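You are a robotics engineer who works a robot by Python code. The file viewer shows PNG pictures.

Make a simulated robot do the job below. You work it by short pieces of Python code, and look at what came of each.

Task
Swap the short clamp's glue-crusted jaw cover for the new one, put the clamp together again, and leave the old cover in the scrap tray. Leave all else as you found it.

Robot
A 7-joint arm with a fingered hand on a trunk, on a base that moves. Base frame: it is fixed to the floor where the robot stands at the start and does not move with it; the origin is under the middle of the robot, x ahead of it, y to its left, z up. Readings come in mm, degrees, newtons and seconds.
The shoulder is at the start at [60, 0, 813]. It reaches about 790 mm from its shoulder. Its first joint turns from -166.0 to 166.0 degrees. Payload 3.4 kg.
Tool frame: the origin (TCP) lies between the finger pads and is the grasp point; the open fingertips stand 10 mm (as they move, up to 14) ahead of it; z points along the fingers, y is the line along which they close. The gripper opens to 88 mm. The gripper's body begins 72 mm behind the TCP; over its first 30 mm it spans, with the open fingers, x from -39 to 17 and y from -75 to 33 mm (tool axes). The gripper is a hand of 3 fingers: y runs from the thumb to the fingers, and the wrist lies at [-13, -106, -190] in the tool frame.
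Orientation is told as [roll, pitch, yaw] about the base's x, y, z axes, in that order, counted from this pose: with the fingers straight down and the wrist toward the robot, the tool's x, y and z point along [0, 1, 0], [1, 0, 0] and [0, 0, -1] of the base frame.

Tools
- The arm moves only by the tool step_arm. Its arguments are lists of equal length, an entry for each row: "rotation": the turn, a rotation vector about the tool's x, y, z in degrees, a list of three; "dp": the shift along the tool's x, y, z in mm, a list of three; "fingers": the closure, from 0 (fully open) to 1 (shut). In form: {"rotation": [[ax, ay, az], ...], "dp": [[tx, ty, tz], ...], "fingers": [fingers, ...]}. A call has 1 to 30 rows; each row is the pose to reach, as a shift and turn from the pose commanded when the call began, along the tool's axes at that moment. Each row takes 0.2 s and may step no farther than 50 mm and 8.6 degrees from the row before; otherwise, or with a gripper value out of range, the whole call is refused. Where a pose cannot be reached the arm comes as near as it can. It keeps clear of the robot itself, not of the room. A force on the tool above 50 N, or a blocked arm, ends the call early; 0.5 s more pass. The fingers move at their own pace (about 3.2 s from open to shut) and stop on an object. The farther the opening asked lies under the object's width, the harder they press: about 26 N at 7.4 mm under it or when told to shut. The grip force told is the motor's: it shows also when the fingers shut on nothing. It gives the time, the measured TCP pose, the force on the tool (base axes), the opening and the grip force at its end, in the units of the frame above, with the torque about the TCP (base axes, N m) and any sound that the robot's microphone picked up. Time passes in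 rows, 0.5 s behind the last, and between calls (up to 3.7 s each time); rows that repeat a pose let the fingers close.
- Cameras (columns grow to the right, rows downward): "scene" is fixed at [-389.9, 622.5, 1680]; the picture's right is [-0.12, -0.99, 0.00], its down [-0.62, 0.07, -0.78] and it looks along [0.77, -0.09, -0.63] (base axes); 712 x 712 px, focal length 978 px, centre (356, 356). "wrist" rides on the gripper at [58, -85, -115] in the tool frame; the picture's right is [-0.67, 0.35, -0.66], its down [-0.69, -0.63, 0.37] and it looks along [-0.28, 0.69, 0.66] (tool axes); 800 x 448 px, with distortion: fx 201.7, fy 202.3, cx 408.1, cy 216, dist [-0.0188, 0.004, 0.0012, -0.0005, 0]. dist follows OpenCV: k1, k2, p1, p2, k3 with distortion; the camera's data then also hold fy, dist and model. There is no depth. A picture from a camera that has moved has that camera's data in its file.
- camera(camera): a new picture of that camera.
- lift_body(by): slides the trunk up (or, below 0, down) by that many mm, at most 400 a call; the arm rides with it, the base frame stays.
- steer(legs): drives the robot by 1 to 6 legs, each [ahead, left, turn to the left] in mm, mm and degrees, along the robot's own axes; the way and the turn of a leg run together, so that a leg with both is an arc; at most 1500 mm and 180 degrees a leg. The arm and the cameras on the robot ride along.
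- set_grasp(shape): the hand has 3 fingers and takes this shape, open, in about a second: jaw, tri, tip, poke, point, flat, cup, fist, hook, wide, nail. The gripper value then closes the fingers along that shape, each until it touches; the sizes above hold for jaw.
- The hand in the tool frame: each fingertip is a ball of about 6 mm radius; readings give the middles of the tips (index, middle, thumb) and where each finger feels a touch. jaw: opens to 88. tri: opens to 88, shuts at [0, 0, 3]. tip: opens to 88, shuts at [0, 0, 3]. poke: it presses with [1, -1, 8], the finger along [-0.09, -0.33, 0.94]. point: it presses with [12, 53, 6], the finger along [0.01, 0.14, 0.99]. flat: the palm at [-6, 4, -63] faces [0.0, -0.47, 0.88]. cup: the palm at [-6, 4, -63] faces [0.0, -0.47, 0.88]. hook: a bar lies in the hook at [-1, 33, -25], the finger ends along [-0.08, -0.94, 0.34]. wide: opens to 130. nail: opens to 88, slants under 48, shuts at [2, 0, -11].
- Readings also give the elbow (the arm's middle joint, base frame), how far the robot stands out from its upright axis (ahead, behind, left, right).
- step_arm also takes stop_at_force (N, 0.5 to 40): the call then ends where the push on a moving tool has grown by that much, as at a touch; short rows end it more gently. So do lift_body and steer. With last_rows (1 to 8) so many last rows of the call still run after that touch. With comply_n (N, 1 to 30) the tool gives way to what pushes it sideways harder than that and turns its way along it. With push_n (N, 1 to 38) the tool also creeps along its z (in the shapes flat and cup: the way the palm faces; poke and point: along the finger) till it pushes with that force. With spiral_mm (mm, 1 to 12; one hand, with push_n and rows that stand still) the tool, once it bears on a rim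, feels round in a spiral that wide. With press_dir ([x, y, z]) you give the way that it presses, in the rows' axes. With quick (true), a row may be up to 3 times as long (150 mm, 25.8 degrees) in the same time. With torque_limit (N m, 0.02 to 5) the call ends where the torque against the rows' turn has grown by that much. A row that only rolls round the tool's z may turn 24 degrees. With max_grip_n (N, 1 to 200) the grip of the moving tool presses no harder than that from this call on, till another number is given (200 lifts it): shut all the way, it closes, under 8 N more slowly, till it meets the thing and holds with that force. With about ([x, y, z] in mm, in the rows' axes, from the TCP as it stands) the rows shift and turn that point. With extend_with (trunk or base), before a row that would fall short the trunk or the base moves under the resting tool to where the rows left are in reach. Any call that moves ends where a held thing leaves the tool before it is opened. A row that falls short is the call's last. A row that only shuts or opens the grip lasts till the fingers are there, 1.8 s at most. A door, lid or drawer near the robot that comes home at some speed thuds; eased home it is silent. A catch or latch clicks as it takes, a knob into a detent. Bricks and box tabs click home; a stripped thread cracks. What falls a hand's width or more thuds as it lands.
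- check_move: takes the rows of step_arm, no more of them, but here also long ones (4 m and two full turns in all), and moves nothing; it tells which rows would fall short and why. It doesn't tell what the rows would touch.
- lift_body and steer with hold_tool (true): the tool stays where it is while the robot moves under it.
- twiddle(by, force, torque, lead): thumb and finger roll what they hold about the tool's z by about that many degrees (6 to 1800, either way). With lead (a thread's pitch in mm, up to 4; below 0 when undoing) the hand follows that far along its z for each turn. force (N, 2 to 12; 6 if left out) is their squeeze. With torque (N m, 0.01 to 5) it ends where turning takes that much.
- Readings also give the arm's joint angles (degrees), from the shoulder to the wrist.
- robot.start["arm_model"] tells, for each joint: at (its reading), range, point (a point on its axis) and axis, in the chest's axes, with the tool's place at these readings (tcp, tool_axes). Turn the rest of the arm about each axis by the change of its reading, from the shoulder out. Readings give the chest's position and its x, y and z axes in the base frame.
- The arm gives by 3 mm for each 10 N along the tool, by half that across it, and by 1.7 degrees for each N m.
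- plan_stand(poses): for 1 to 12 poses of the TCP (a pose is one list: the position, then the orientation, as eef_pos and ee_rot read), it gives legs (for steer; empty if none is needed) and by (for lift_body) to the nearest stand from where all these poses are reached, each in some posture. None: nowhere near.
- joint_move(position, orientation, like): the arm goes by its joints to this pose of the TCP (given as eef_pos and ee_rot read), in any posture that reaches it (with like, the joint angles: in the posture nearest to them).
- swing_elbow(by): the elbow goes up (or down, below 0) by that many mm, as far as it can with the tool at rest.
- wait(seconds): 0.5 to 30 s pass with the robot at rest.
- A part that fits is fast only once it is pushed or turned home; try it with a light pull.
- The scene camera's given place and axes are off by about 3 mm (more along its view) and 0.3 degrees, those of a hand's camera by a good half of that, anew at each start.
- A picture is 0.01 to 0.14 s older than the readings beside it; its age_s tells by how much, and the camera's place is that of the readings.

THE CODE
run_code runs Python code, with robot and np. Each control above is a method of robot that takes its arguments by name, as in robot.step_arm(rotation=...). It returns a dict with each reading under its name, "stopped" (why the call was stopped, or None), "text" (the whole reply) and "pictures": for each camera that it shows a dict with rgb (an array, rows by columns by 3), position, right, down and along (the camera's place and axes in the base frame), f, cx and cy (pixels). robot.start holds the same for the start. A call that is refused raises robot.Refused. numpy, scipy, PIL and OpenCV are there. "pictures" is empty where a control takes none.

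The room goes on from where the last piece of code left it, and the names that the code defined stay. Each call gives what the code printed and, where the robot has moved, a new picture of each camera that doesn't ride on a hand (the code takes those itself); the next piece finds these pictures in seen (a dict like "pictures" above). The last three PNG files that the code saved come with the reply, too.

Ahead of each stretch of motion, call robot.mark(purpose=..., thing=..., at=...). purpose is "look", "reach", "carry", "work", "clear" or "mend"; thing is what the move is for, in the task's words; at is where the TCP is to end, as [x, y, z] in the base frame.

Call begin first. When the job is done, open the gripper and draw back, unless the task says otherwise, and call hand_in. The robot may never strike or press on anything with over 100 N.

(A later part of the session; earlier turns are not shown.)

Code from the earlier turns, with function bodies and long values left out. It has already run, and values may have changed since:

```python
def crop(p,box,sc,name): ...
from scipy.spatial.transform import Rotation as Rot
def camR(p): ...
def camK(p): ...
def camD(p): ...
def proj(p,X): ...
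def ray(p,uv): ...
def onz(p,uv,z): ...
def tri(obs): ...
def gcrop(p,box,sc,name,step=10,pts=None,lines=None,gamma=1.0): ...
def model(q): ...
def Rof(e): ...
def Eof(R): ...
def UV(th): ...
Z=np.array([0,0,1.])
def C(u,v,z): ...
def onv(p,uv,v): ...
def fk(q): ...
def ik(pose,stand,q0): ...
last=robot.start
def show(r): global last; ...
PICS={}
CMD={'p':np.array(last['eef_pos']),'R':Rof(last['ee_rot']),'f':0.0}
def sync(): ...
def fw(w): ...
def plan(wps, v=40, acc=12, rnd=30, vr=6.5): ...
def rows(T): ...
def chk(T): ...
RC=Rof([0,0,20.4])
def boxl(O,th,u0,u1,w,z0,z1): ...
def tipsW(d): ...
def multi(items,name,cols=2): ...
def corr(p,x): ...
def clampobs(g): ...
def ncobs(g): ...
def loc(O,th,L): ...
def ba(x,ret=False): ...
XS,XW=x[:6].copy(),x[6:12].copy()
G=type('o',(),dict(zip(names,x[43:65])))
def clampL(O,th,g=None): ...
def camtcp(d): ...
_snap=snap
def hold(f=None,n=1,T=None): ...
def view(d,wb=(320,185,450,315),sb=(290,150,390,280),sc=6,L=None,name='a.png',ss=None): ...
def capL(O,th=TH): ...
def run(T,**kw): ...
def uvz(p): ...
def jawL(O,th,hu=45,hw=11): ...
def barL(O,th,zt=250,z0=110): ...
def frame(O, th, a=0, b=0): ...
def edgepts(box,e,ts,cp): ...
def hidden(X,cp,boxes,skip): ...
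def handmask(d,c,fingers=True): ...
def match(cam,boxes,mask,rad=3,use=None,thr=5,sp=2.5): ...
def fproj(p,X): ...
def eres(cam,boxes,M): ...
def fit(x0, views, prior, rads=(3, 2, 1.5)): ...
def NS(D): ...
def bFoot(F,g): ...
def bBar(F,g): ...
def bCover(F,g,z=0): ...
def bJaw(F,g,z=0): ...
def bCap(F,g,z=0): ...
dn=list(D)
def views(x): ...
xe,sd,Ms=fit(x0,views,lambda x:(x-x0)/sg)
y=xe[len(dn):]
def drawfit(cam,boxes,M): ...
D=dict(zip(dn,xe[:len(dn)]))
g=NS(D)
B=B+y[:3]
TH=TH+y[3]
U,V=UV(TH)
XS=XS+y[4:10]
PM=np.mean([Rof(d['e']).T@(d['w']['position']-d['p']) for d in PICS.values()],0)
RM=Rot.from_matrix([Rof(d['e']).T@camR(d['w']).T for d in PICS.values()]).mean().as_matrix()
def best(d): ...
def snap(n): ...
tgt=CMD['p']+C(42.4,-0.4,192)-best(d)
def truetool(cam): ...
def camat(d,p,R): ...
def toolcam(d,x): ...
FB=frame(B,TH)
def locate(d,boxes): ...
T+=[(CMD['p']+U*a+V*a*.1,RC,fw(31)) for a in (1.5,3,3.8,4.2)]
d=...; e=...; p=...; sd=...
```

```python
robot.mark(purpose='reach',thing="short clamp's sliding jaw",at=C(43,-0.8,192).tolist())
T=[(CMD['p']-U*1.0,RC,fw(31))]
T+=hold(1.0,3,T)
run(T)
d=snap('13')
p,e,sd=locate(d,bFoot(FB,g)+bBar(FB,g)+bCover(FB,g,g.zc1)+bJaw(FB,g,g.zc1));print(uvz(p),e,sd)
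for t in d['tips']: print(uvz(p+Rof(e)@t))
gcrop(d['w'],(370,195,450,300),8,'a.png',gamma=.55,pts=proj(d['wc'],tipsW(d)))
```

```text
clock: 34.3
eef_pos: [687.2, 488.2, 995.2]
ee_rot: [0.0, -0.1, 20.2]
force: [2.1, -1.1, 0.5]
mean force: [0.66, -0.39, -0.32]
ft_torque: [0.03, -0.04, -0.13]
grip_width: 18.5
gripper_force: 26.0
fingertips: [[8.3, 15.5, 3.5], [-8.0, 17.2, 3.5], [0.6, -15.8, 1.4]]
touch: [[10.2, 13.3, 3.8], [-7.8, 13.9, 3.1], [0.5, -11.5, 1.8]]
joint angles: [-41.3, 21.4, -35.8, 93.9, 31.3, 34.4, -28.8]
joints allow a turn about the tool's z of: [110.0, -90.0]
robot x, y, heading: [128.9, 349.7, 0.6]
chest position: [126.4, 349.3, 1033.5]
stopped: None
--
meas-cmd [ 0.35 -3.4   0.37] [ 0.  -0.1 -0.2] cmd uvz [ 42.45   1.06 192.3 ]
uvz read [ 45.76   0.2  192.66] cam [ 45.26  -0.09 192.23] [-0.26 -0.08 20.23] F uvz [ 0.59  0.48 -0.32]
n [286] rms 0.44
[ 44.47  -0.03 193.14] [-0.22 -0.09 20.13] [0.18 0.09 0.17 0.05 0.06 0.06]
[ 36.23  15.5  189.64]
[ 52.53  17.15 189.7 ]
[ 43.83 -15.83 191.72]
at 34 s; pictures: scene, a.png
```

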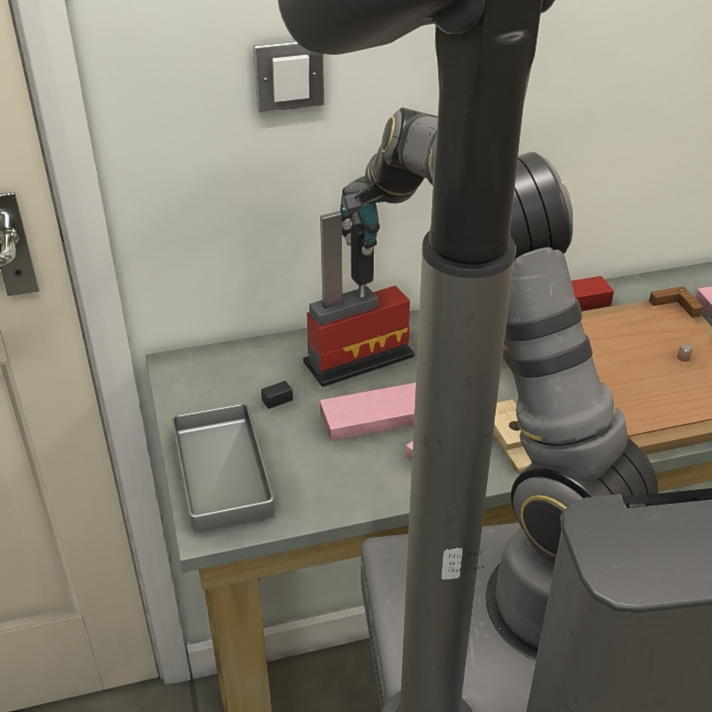

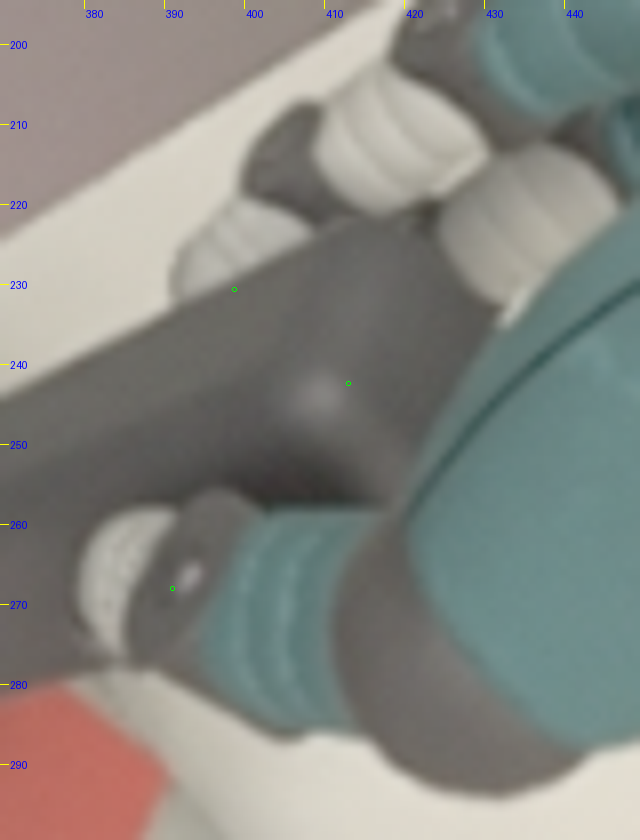

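```python
robot.mark(purpose='work',thing="short clamp's sliding jaw",at=C(44,0,406).tolist())
PJ=CMD['p'].copy()
T=plan([(PJ+30*Z+0.7*U,RC,1.0)],v=5,acc=2.5)
run(T,stop_at_force=14)
d=snap('14')
def fitpart(d,part,O,th,static,sg=(4,4,3,6,4,4),rads=(4,3,2,1.5),ab=(0,0),scene=True,fingers=True,sm=None):
    mw=handmask(d,'w',fingers);ms=handmask(d,'s',fingers)
    if sm is not None: ms=ms|sm
    sgs=np.r_[sg,.7,.7,.6,.08,.08,.08]
    def vw(x):
        bx=part(frame(O+x[0]*U+x[1]*V+x[2]*Z,th+x[3],ab[0]+x[4],ab[1]+x[5]),g)+static
        return [(toolcam(d,x[6:]),bx,mw,None)]+([(corr(d['s'],XS),bx,ms,None)] if scene else [])
    x,sd,Ms=fit(np.zeros(12),vw,lambda x:x/sgs,rads)
    F=frame(O+x[0]*U+x[1]*V+x[2]*Z,th+x[3],ab[0]+x[4],ab[1]+x[5]);p=best(d)+x[6:9];e=(d['e']+camtcp(d)[1])/2+x[9:];R=Rof(e)
    print('part uvz',uvz(F[0]),'dyaw,roll(U),pitch(V)',np.array([th+x[3]-TH,ab[0]+x[4],ab[1]+x[5]]),'sd',sd[:6]);print('tool uvz',uvz(p),e,'part in tool',R.T@(F[0]-p))
    d['fit']=dict(F=F,p=p,R=R,v=vw(x),Ms=Ms,th=th+x[3],ab=(ab[0]+x[4],ab[1]+x[5]));return d['fit']
def showfit(f,wb,sb,ws=5,ss=5,name='a.png'):
    it=[(f['v'][0][0],wb,ws,drawfit(f['v'][0][0],f['v'][0][1],f['Ms'][0]))]
    if len(f['v'])>1:it.append((f['v'][1][0],sb,ss,drawfit(f['v'][1][0],f['v'][1][1],f['Ms'][1])))
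    multi(it,name,cols=len(it))
ST0=bFoot(FB,g)+bBar(FB,g)+bCover(FB,g,g.zc1)
f=fitpart(d,bJaw,C(0,0,g.zc1+29),TH,ST0)
showfit(f,(260,150,450,340),(285,180,425,395),4.5,4)
```

```text
clock: 36.5
eef_pos: [686.5, 488.9, 1023.7]
ee_rot: [-0.2, 0.0, 20.3]
force: [0.2, 0.3, -6.5]
ft_torque: [0.0, -0.01, -0.01]
grip_width: 17.8
gripper_force: 25.8
fingertips: [[6.7, 15.9, 3.3], [-8.0, 17.2, 3.5], [0.6, -15.8, 1.4]]
touch: [[7.2, 14.2, 3.4], [-7.7, 13.2, 2.2], [0.9, -12.7, 1.5]]
joint angles: [-42.2, 19.9, -37.3, 90.5, 28.1, 39.0, -25.8]
joints allow a turn about the tool's z of: [110.0, -80.0]
robot x, y, heading: [128.9, 349.7, 0.6]
chest position: [126.6, 349.6, 1033.4]
stopped: None
--
meas-cmd [-0.6  -2.05 -1.13] [-0.2  0.  -0.1] cmd uvz [ 43.15   1.06 222.3 ]
uvz read [ 44.86  -0.21 221.16] cam [ 45.95  -1.   222.81] [-0.19  0.02 20.27] F uvz [-0.21  0.29 -6.5 ]
n [279, 268] rms 0.34
part uvz [ 0.91  0.64 75.92] dyaw,roll(U),pitch(V) [ 0.25  0.76 -0.54] sd [0.19 0.23 0.25 0.16 0.18 0.13]
tool uvz [ 44.42  -0.3  221.96] [-0.26 -0.02 20.29] part in tool [ 44.17   0.88 145.85]
at 37 s; pictures: scene, a.png
```

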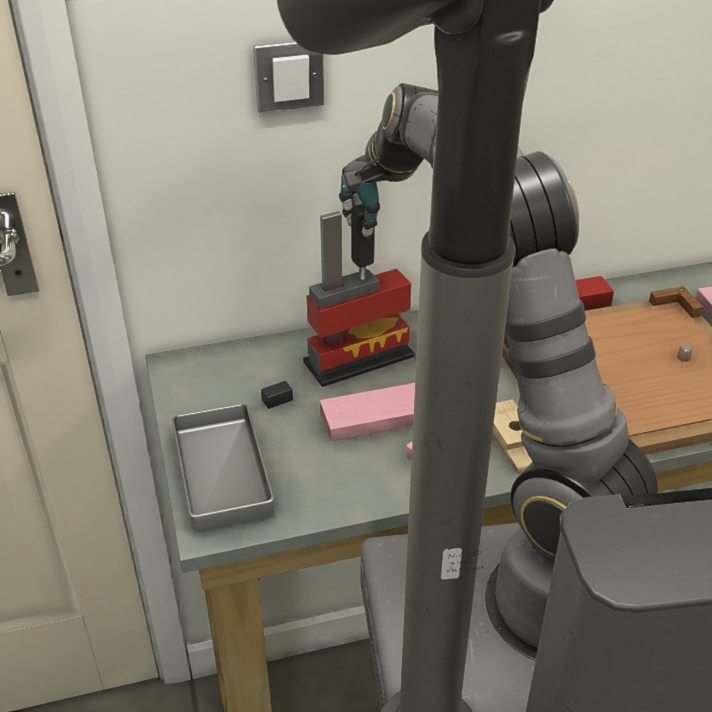

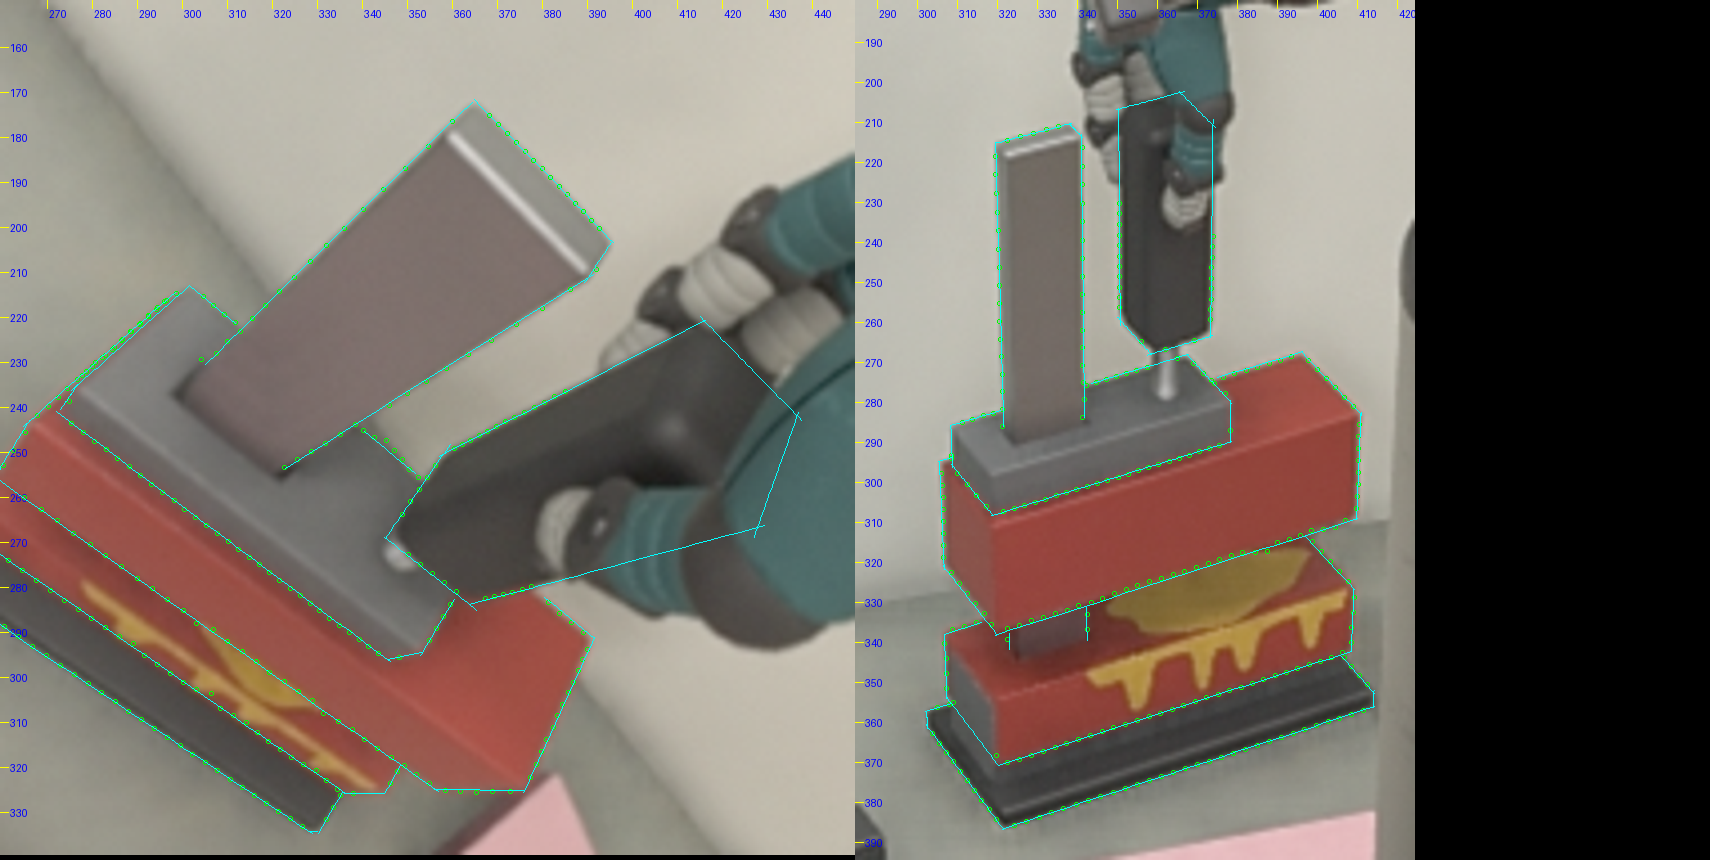

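```python
T=plan([(CMD['p']+187*Z-0.5*U,RC,1.0)],v=14,acc=4)
chk(T)
run(T)
d=snap('15')
f=fitpart(d,bJaw,C(0,0,263),TH,ST0)
showfit(f,(260,170,450,360),(285,60,425,275),4.5,4)
```

```text
17 every row is in reach
fingertips at the last pose, as now bent (base frame): [[699.0, 501.0, 1208.0], [705.0, 488.0, 1208.0], [671.0, 485.0, 1209.0]]
clock: 41.0
eef_pos: [686.6, 488.5, 1210.5]
ee_rot: [-0.2, 0.0, 20.4]
force: [-0.7, -0.3, -7.5]
ft_torque: [-0.02, 0.0, 0.01]
grip_width: 17.8
gripper_force: 26.2
fingertips: [[7.3, 16.6, 3.8], [-8.0, 17.2, 3.5], [1.8, -15.4, 2.2]]
touch: [[6.2, 12.6, 4.3], [-7.2, 12.5, 3.2], [1.6, -12.9, 2.2]]
joint angles: [-31.6, 26.9, -37.5, 44.9, 26.9, 76.5, -15.1]
joints allow a turn about the tool's z of: [50.0, -30.0]
robot x, y, heading: [128.9, 349.7, 0.6]
chest position: [126.6, 349.6, 1033.4]
stopped: None
--
meas-cmd [-0.32 -2.91 -1.33] [-0.2  0.   0. ] cmd uvz [ 42.65   1.06 409.3 ]
uvz read [ 45.27  -0.26 407.96] cam [ 44.63   0.39 408.95] [-0.2   0.   20.29] F uvz [ 0.04 -0.76 -7.5 ]
n [309, 321] rms 0.42
part uvz [  1.46   0.78 261.94] dyaw,roll(U),pitch(V) [-0.7   0.43 -0.92] sd [0.23 0.35 0.24 0.16 0.17 0.12]
tool uvz [ 44.39  -0.04 408.58] [-0.18  0.06 20.32] part in tool [ 43.38   1.01 146.51]
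at 41 s; pictures: scene, a.png
```

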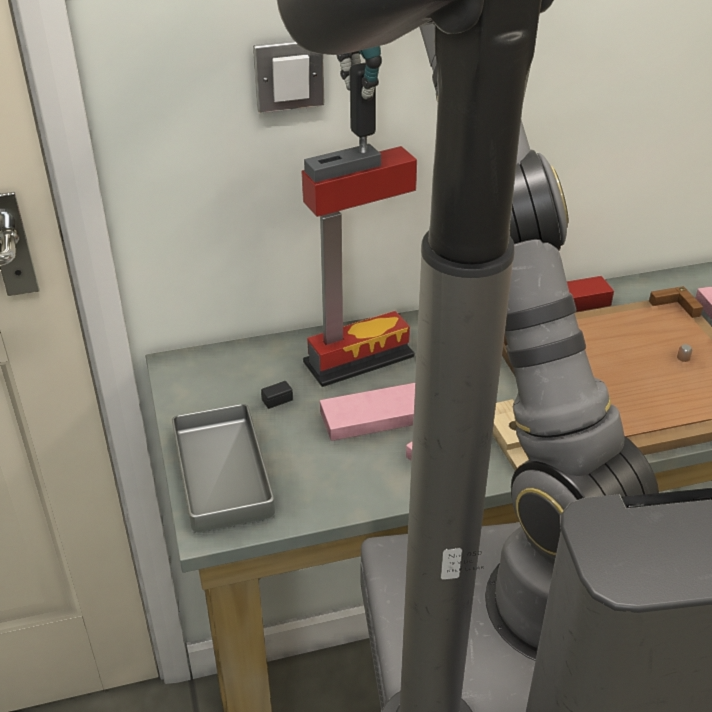

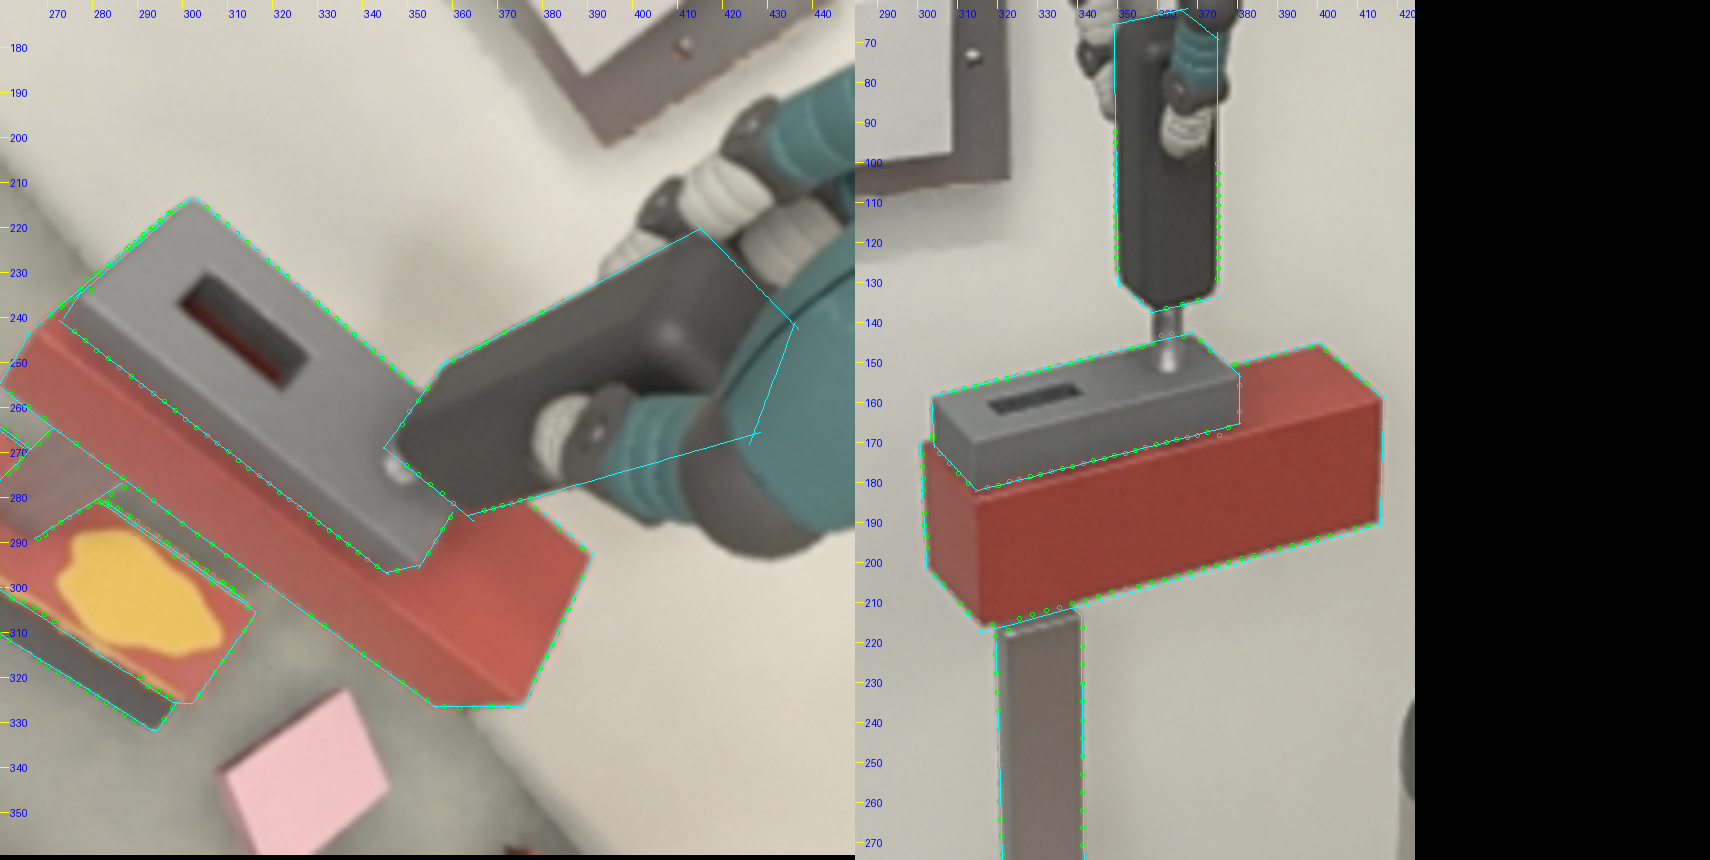

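```python
JP=(-136,40)
robot.mark(purpose='carry',thing="short clamp's sliding jaw",at=C(*JP,146).tolist())
T=plan([(C(-122,0,409),RC,1.0),(C(*JP,260),RC,1.0),(C(*JP,155),RC,1.0)],v=32,acc=7,rnd=[28,50])
chk(T)
assert 'every row is in reach' in robot.check_move(**rows(T))['text']
run(T)
d=snap('16')
f=fitpart(d,bJaw,best(d)+RC@np.array([43.4,1,146.5]),TH,[],rads=(5,3,2,1.5))
showfit(f,(260,170,450,360),(165,190,335,400),4.5,4)
```

```text
18 every row is in reach
fingertips at the last pose, as now bent (base frame): [[674.0, 683.0, 953.0], [680.0, 669.0, 954.0], [646.0, 667.0, 955.0]]
clock: 45.4
eef_pos: [661.7, 671.8, 957.8]
ee_rot: [0.2, -0.1, 20.2]
force: [-0.2, 0.4, -5.1]
ft_torque: [0.01, 0.01, 0.02]
grip_width: 17.8
gripper_force: 26.2
fingertips: [[-0.2, 16.0, 3.3], [-9.3, 15.4, 1.8], [3.0, -16.5, 3.0]]
touch: [[-0.6, 13.9, 2.9], [-6.8, 13.5, 2.2], [1.6, -13.4, 1.8]]
joint angles: [-61.2, 36.9, -37.7, 81.1, 21.8, 32.7, 2.2]
joints allow a turn about the tool's z of: [70.0, -80.0]
robot x, y, heading: [128.9, 349.7, 0.6]
chest position: [126.7, 350.6, 1031.9]
stopped: None
--
meas-cmd [ 0.2  -0.68  0.26] [ 0.2 -0.1 -0.2] cmd uvz [-136.   40.  155.]
uvz read [-135.29   39.96  155.26] cam [-136.3    39.4   154.46] [ 0.05 -0.18 20.25] F uvz [-0.44 -0.05 -5.1 ]
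n [119, 126] rms 0.62
part uvz [-177.41   44.62    8.5 ] dyaw,roll(U),pitch(V) [-9.81 -0.02  0.19] sd [0.35 0.66 0.52 0.28 0.27 0.15]
tool uvz [-135.53   38.99  154.3 ] [ 0.13 -0.12 20.22] part in tool [ 41.57   5.25 145.9 ]
at 45 s; pictures: scene, a.png
```

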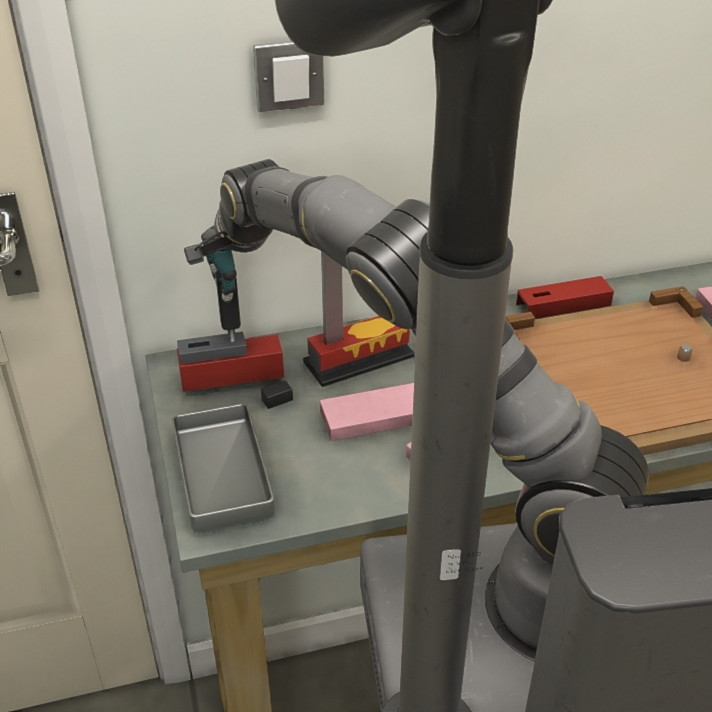

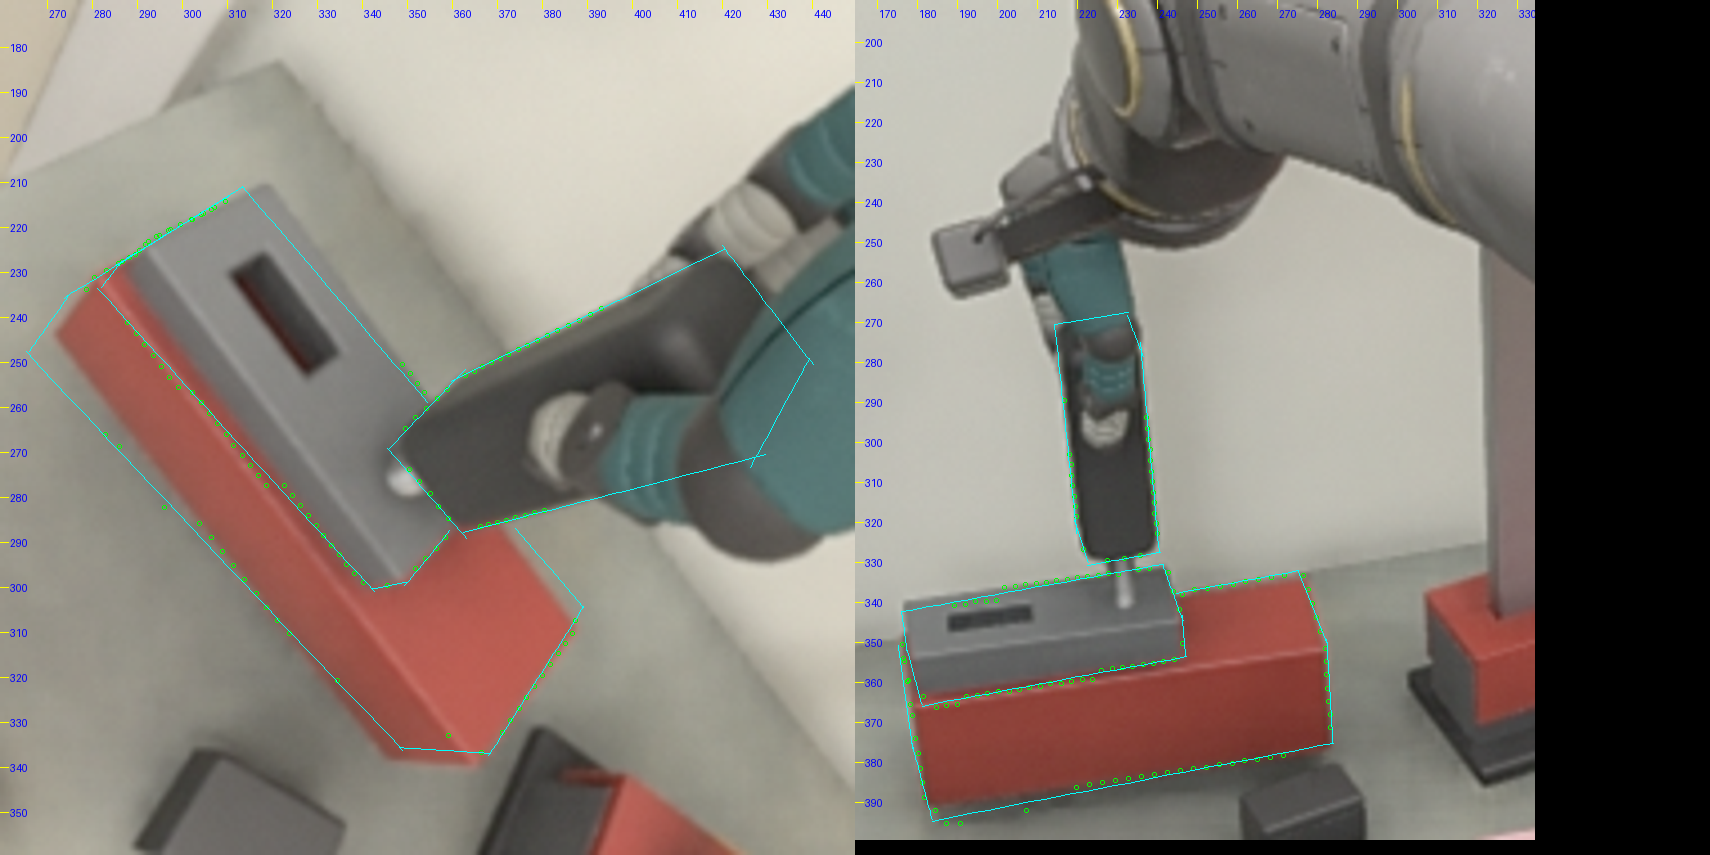

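```python
T=plan([(C(*JP,140),RC,1.0)],v=1.8,acc=3)
run(T,stop_at_force=5)
d=snap('17')
f=fitpart(d,bJaw,C(-177,48.5,0),TH-15,[],rads=(5,3,2,1.5))
showfit(f,(260,170,450,360),(165,190,335,400),4.5,4)
```

```text
clock: 47.9
eef_pos: [661.1, 670.4, 946.1]
ee_rot: [0.2, -0.1, 20.2]
force: [0.3, -0.2, -4.7]
ft_torque: [0.04, -0.01, -0.03]
grip_width: 17.7
gripper_force: 25.8
fingertips: [[-0.2, 16.0, 3.3], [-9.3, 15.7, 2.5], [-2.5, -16.2, 1.9]]
touch: [[-0.3, 14.2, 2.2], [-7.9, 13.3, 2.2], [-3.4, -12.7, 2.3]]
joint angles: [-60.9, 37.3, -37.0, 82.2, 22.0, 31.0, 2.0]
joints allow a turn about the tool's z of: [70.0, -80.0]
robot x, y, heading: [128.9, 349.7, 0.6]
chest position: [126.6, 350.4, 1031.9]
stopped in row 9: the force on the tool changed by as much as was asked; the commanded pose now lies on the row's line, as far along as the tool got
stopped: stopped in row 9: the force on the tool changed by as much as was asked; the commanded pose now lies on the row's line, as far along as the tool got
--
meas-cmd [-0.4  -2.08  0.  ] [ 0.2 -0.1 -0.2] cmd uvz [-136.     40.    143.56]
uvz read [-134.18   38.91  143.56] cam [-134.21   38.15  144.56] [ 0.01 -0.08 20.28] F uvz [ 0.29  0.21 -4.7 ]
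n [170, 140] rms 0.4
part uvz [-173.96   41.44   -2.43] dyaw,roll(U),pitch(V) [-4.84  0.36 -0.21] sd [0.26 0.57 0.48 0.16 0.18 0.12]
tool uvz [-134.37   38.57  143.76] [ 0.12 -0.11 20.24] part in tool [ 39.29   2.54 146.27]
at 48 s; pictures: scene, a.png
```

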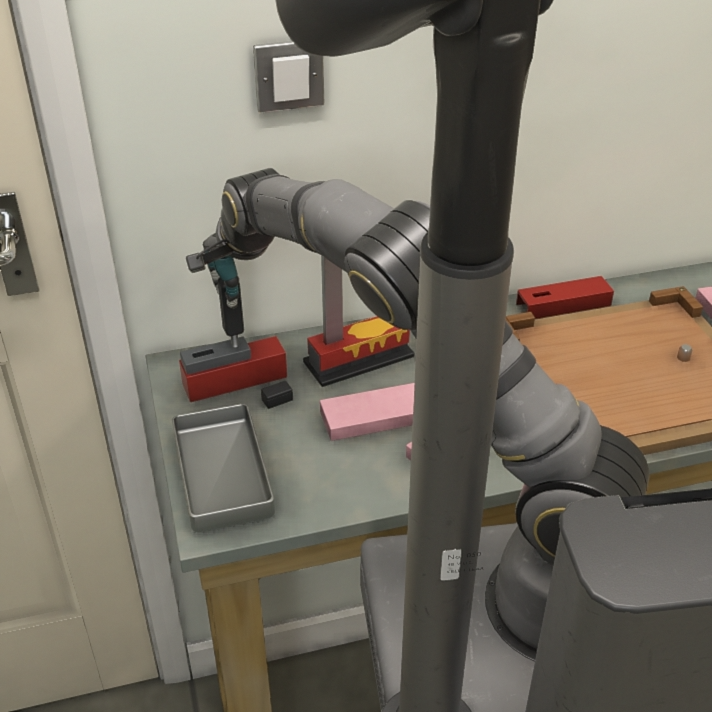

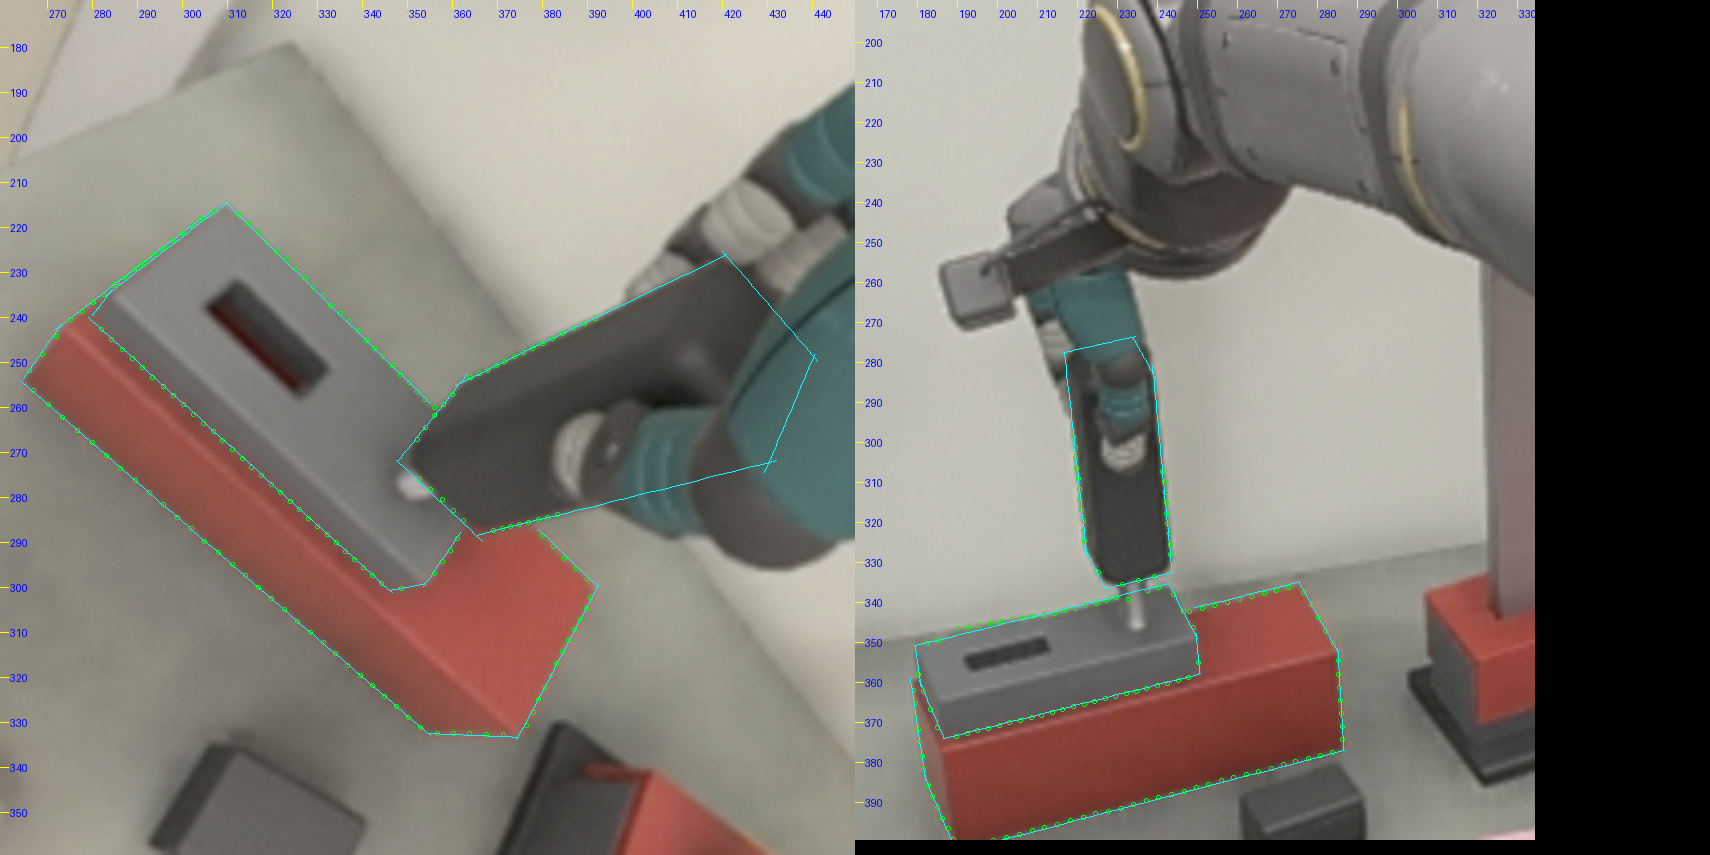

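```python
T=[(CMD['p']-Z*a,RC,1.0) for a in (1,2,2,2)]
run(T)
d=snap('18')
f=fitpart(d,bJaw,f['F'][0],f['th'],[],rads=(5,3,2,1.5))
```

```text
clock: 48.8
eef_pos: [661.0, 670.5, 945.8]
ee_rot: [0.2, -0.2, 20.2]
force: [-0.8, -1.9, -0.2]
mean force: [-0.15, -0.65, -0.48]
ft_torque: [0.02, -0.06, -0.01]
grip_width: 17.7
gripper_force: 25.8
fingertips: [[-0.2, 16.0, 3.3], [-9.3, 15.7, 2.5], [-2.5, -16.2, 1.9]]
touch: [[0.1, 13.2, 3.3], [-8.2, 13.8, 2.2], [-3.0, -13.0, 2.4]]
joint angles: [-60.8, 37.4, -36.9, 82.3, 22.0, 30.7, 2.0]
joints allow a turn about the tool's z of: [70.0, -80.0]
robot x, y, heading: [128.9, 349.7, 0.6]
chest position: [126.2, 350.2, 1032.0]
stopped: None
--
meas-cmd [-0.5  -1.98  1.7 ] [ 0.2 -0.2 -0.2] cmd uvz [-136.     40.    141.56]
uvz read [-134.31   38.85  143.26] cam [-134.31   38.14  144.24] [ 0.05 -0.23 20.29] F uvz [ 0.56 -0.37 -0.48]
n [169, 138] rms 0.36
part uvz [-173.96   41.42   -2.49] dyaw,roll(U),pitch(V) [-4.6   0.4  -0.21] sd [0.26 0.57 0.48 0.16 0.18 0.12]
tool uvz [-134.5    38.53  143.48] [ 0.14 -0.23 20.25] part in tool [ 39.11   2.27 146.07]
at 49 s; pictures: scene
```

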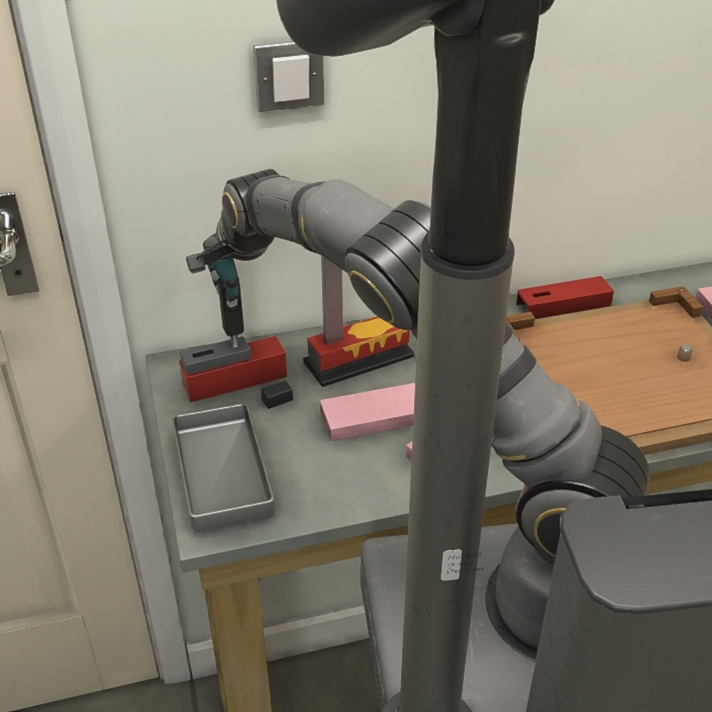

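```python
robot.mark(purpose='clear',thing="short clamp's sliding jaw",at=C(*JP,195).tolist())
T=hold(fw(46),1);CMD['f']=fw(46)
T+=plan([(C(*JP,195),RC,fw(48))],v=25,acc=10)
run(T)
d=snap('19')
robot.mark(purpose='reach',thing="old jaw cover",at=C(50,0,39).tolist())
T=plan([(C(-75,-80,195),RC,fw(56)),(C(55,-80,135),RC,fw(62)),(C(49,0,75),RC,fw(62)),(C(49,1,64),RC,fw(62))],v=38,acc=12,rnd=[40,25,10])
run(T)
d=snap('20')
fJ=fitpart(PICS['19'],bJaw,f['F'][0],f['th'],[],rads=(5,3,2,1.5))
p,e,sd=locate(d,ST0);print(uvz(p),e,sd)
gcrop(d['w'],(0,0,800,448),1.6,'a.png',step=50,lines=drawfit(d['wc'],ST0,[])['lines'])
```

```text
clock: 53.0
eef_pos: [662.0, 668.2, 998.1]
ee_rot: [0.2, -0.1, 20.2]
force: [-0.2, 0.1, -0.1]
ft_torque: [0.0, 0.0, 0.01]
grip_width: 46.7
gripper_force: 0.1
fingertips: [[6.0, 28.5, 4.0], [-8.5, 29.8, 3.6], [0.0, -30.0, 1.9]]
joint angles: [-61.1, 34.3, -38.8, 77.1, 19.3, 38.8, 3.5]
joints allow a turn about the tool's z of: [60.0, -80.0]
robot x, y, heading: [128.9, 349.7, 0.6]
chest position: [126.2, 350.3, 1032.0]
stopped: None
--
meas-cmd [ 0.5  -4.28  0.56] [ 0.2 -0.1 -0.2] cmd uvz [-136.   40.  195.]
uvz read [-131.81   38.99  195.56] cam [-132.21   38.26  194.67] [ 0.13 -0.1  20.35] F uvz [-0.16 -0.15 -0.1 ]
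clock: 56.4
eef_pos: [687.8, 484.8, 867.0]
ee_rot: [0.2, -0.1, 20.2]
force: [1.2, 0.3, 1.2]
ft_torque: [0.01, 0.0, -0.02]
grip_width: 61.3
gripper_force: 0.1
fingertips: [[5.6, 37.2, 4.1], [-9.1, 35.8, 4.2], [0.0, -36.1, 2.5]]
joint angles: [-35.4, 33.9, -29.6, 101.4, 64.0, 20.7, -60.0]
joints allow a turn about the tool's z of: [120.0, -100.0]
robot x, y, heading: [128.9, 349.7, 0.6]
chest position: [127.1, 349.9, 1031.6]
stopped: None
--
meas-cmd [-1.27 -0.64  0.46] [ 0.2 -0.1 -0.2] cmd uvz [49.  1. 64.]
uvz read [49.16 -0.41 64.46] cam [48.89  0.19 64.93] [ 0.07 -0.1  20.27] F uvz [0.13 1.23 1.2 ]
n [164, 154] rms 0.38
part uvz [-174.31   40.66   -2.23] dyaw,roll(U),pitch(V) [-4.39  0.47 -0.05] sd [0.27 0.61 0.51 0.16 0.16 0.11]
tool uvz [-132.19   38.8   194.92] [ 0.16 -0.12 20.28] part in tool [ 41.57   1.43 197.27]
n [114] rms 0.46
[48.67  0.11 65.36] [ 0.09 -0.1  20.26] [0.13 0.11 0.24 0.08 0.08 0.06]
at 56 s; pictures: scene, a.png
```

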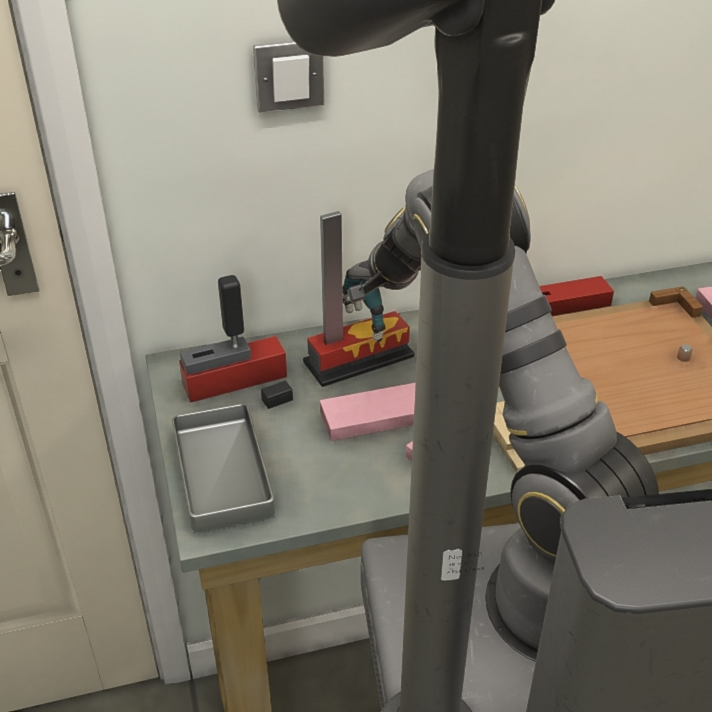

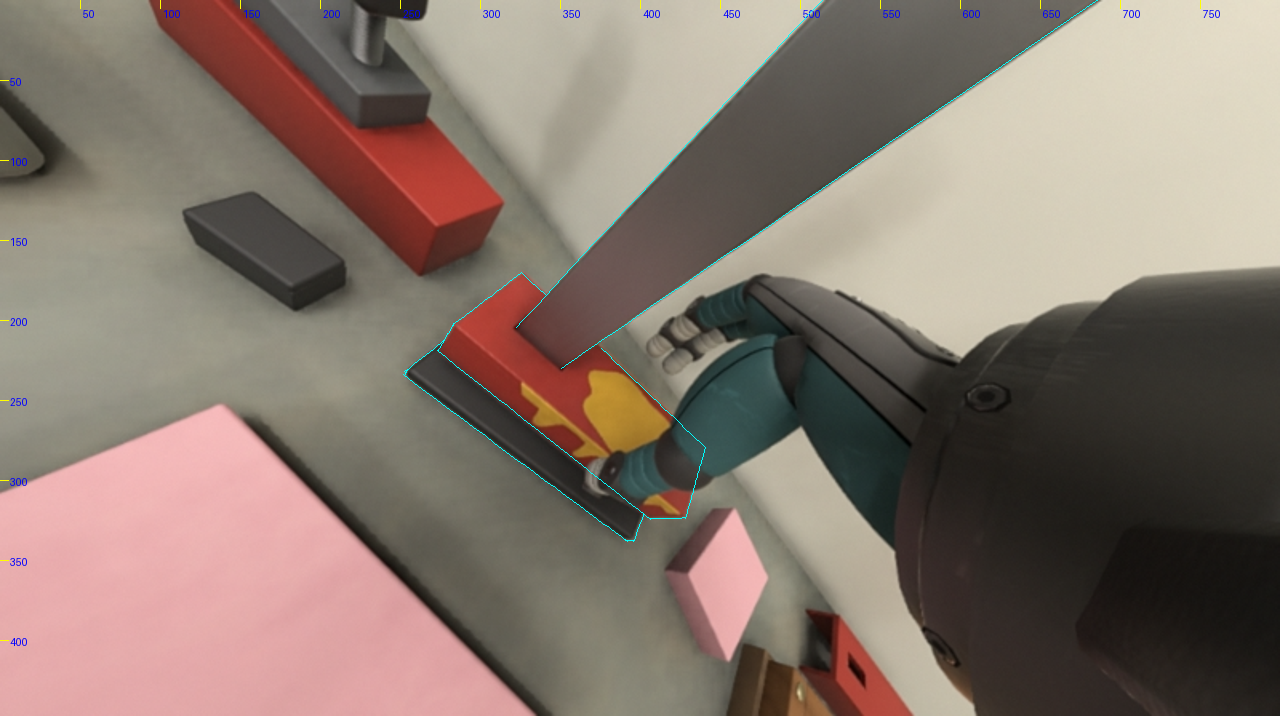

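```python
T=plan([(C(49,0.8,38),RC,fw(54))],v=15,acc=8)
T+=hold(1.0,3,T)
run(T,max_grip_n=13)
d=snap('21')
p,e,sd=locate(d,ST0);print(uvz(p),e,sd)
robot.mark(purpose='work',thing="old jaw cover",at=C(49,0,280).tolist())
T=plan([(CMD['p']+12*Z,RC,1.0)],v=3,acc=3)
run(T,stop_at_force=22)
d=snap('22')
def bFix(F,g):return [(F,(-28,-17.5,6),(106,17.5,44),1)]
ST1=bFoot(FB,g)+bBar(FB,g)
f=fitpart(d,bCover,C(0,0,g.zc1+11),TH,ST1)
showfit(f,(270,150,470,350),(285,240,425,395),4.5,5)
```

```text
clock: 59.3
eef_pos: [689.3, 483.6, 841.2]
ee_rot: [0.2, -0.1, 20.2]
force: [1.5, -0.2, -0.6]
mean force: [1.11, 0.22, -0.18]
ft_torque: [0.01, -0.01, -0.01]
grip_width: 37.4
gripper_force: 13.3
fingertips: [[5.3, 24.9, 3.6], [-8.8, 25.9, 4.4], [0.0, -24.7, 1.4]]
touch: [[4.9, 21.7, 2.9], [-8.9, 22.3, 3.3], [0.6, -22.1, 2.4]]
joint angles: [-30.2, 36.3, -23.2, 101.7, 70.5, 16.9, -68.1]
joints allow a turn about the tool's z of: [120.0, -100.0]
robot x, y, heading: [128.9, 349.7, 0.6]
chest position: [127.3, 350.0, 1031.6]
stopped: None
--
meas-cmd [ 0.42 -1.77  0.66] [ 0.2 -0.1 -0.2] cmd uvz [49.   0.8 38. ]
uvz read [50.8   0.58 38.66] cam [48.68  0.22 36.84] [ 0.06 -0.17 20.3 ] F uvz [ 0.18  1.12 -0.18]
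n [120] rms 0.45
[49.33  0.17 38.2 ] [ 0.07 -0.1  20.31] [0.1  0.08 0.17 0.07 0.08 0.07]
clock: 60.7
eef_pos: [688.8, 483.2, 851.7]
ee_rot: [0.2, -0.1, 20.2]
force: [0.9, 0.8, -1.2]
ft_torque: [0.01, 0.01, 0.03]
grip_width: 37.4
gripper_force: 13.5
fingertips: [[5.3, 24.9, 3.6], [-9.1, 24.8, 3.4], [-0.6, -25.5, 3.4]]
touch: [[4.7, 20.7, 3.2], [-9.0, 21.4, 3.5], [0.7, -22.9, 3.1]]
joint angles: [-32.1, 35.2, -25.5, 101.7, 67.4, 18.4, -64.4]
joints allow a turn about the tool's z of: [120.0, -100.0]
robot x, y, heading: [128.9, 349.7, 0.6]
chest position: [127.2, 350.0, 1031.6]
stopped: None
--
meas-cmd [-0.08 -2.17 -0.84] [ 0.2 -0.1 -0.2] cmd uvz [49.   0.8 50. ]
uvz read [51.   -0.03 49.16] cam [50.9   0.29 49.53] [ 0.1  -0.12 20.2 ] F uvz [-0.44  1.12 -1.2 ]
n [121, 154] rms 0.29
part uvz [ 0.52 -0.8  59.93] dyaw,roll(U),pitch(V) [ 0.16 -0.04  0.36] sd [0.2  0.39 0.45 0.22 0.81 0.33]
tool uvz [49.68 -0.07 49.72] [ 0.13 -0.11 20.25] part in tool [ 49.18  -0.75 -10.1 ]
at 61 s; pictures: scene, a.png
```

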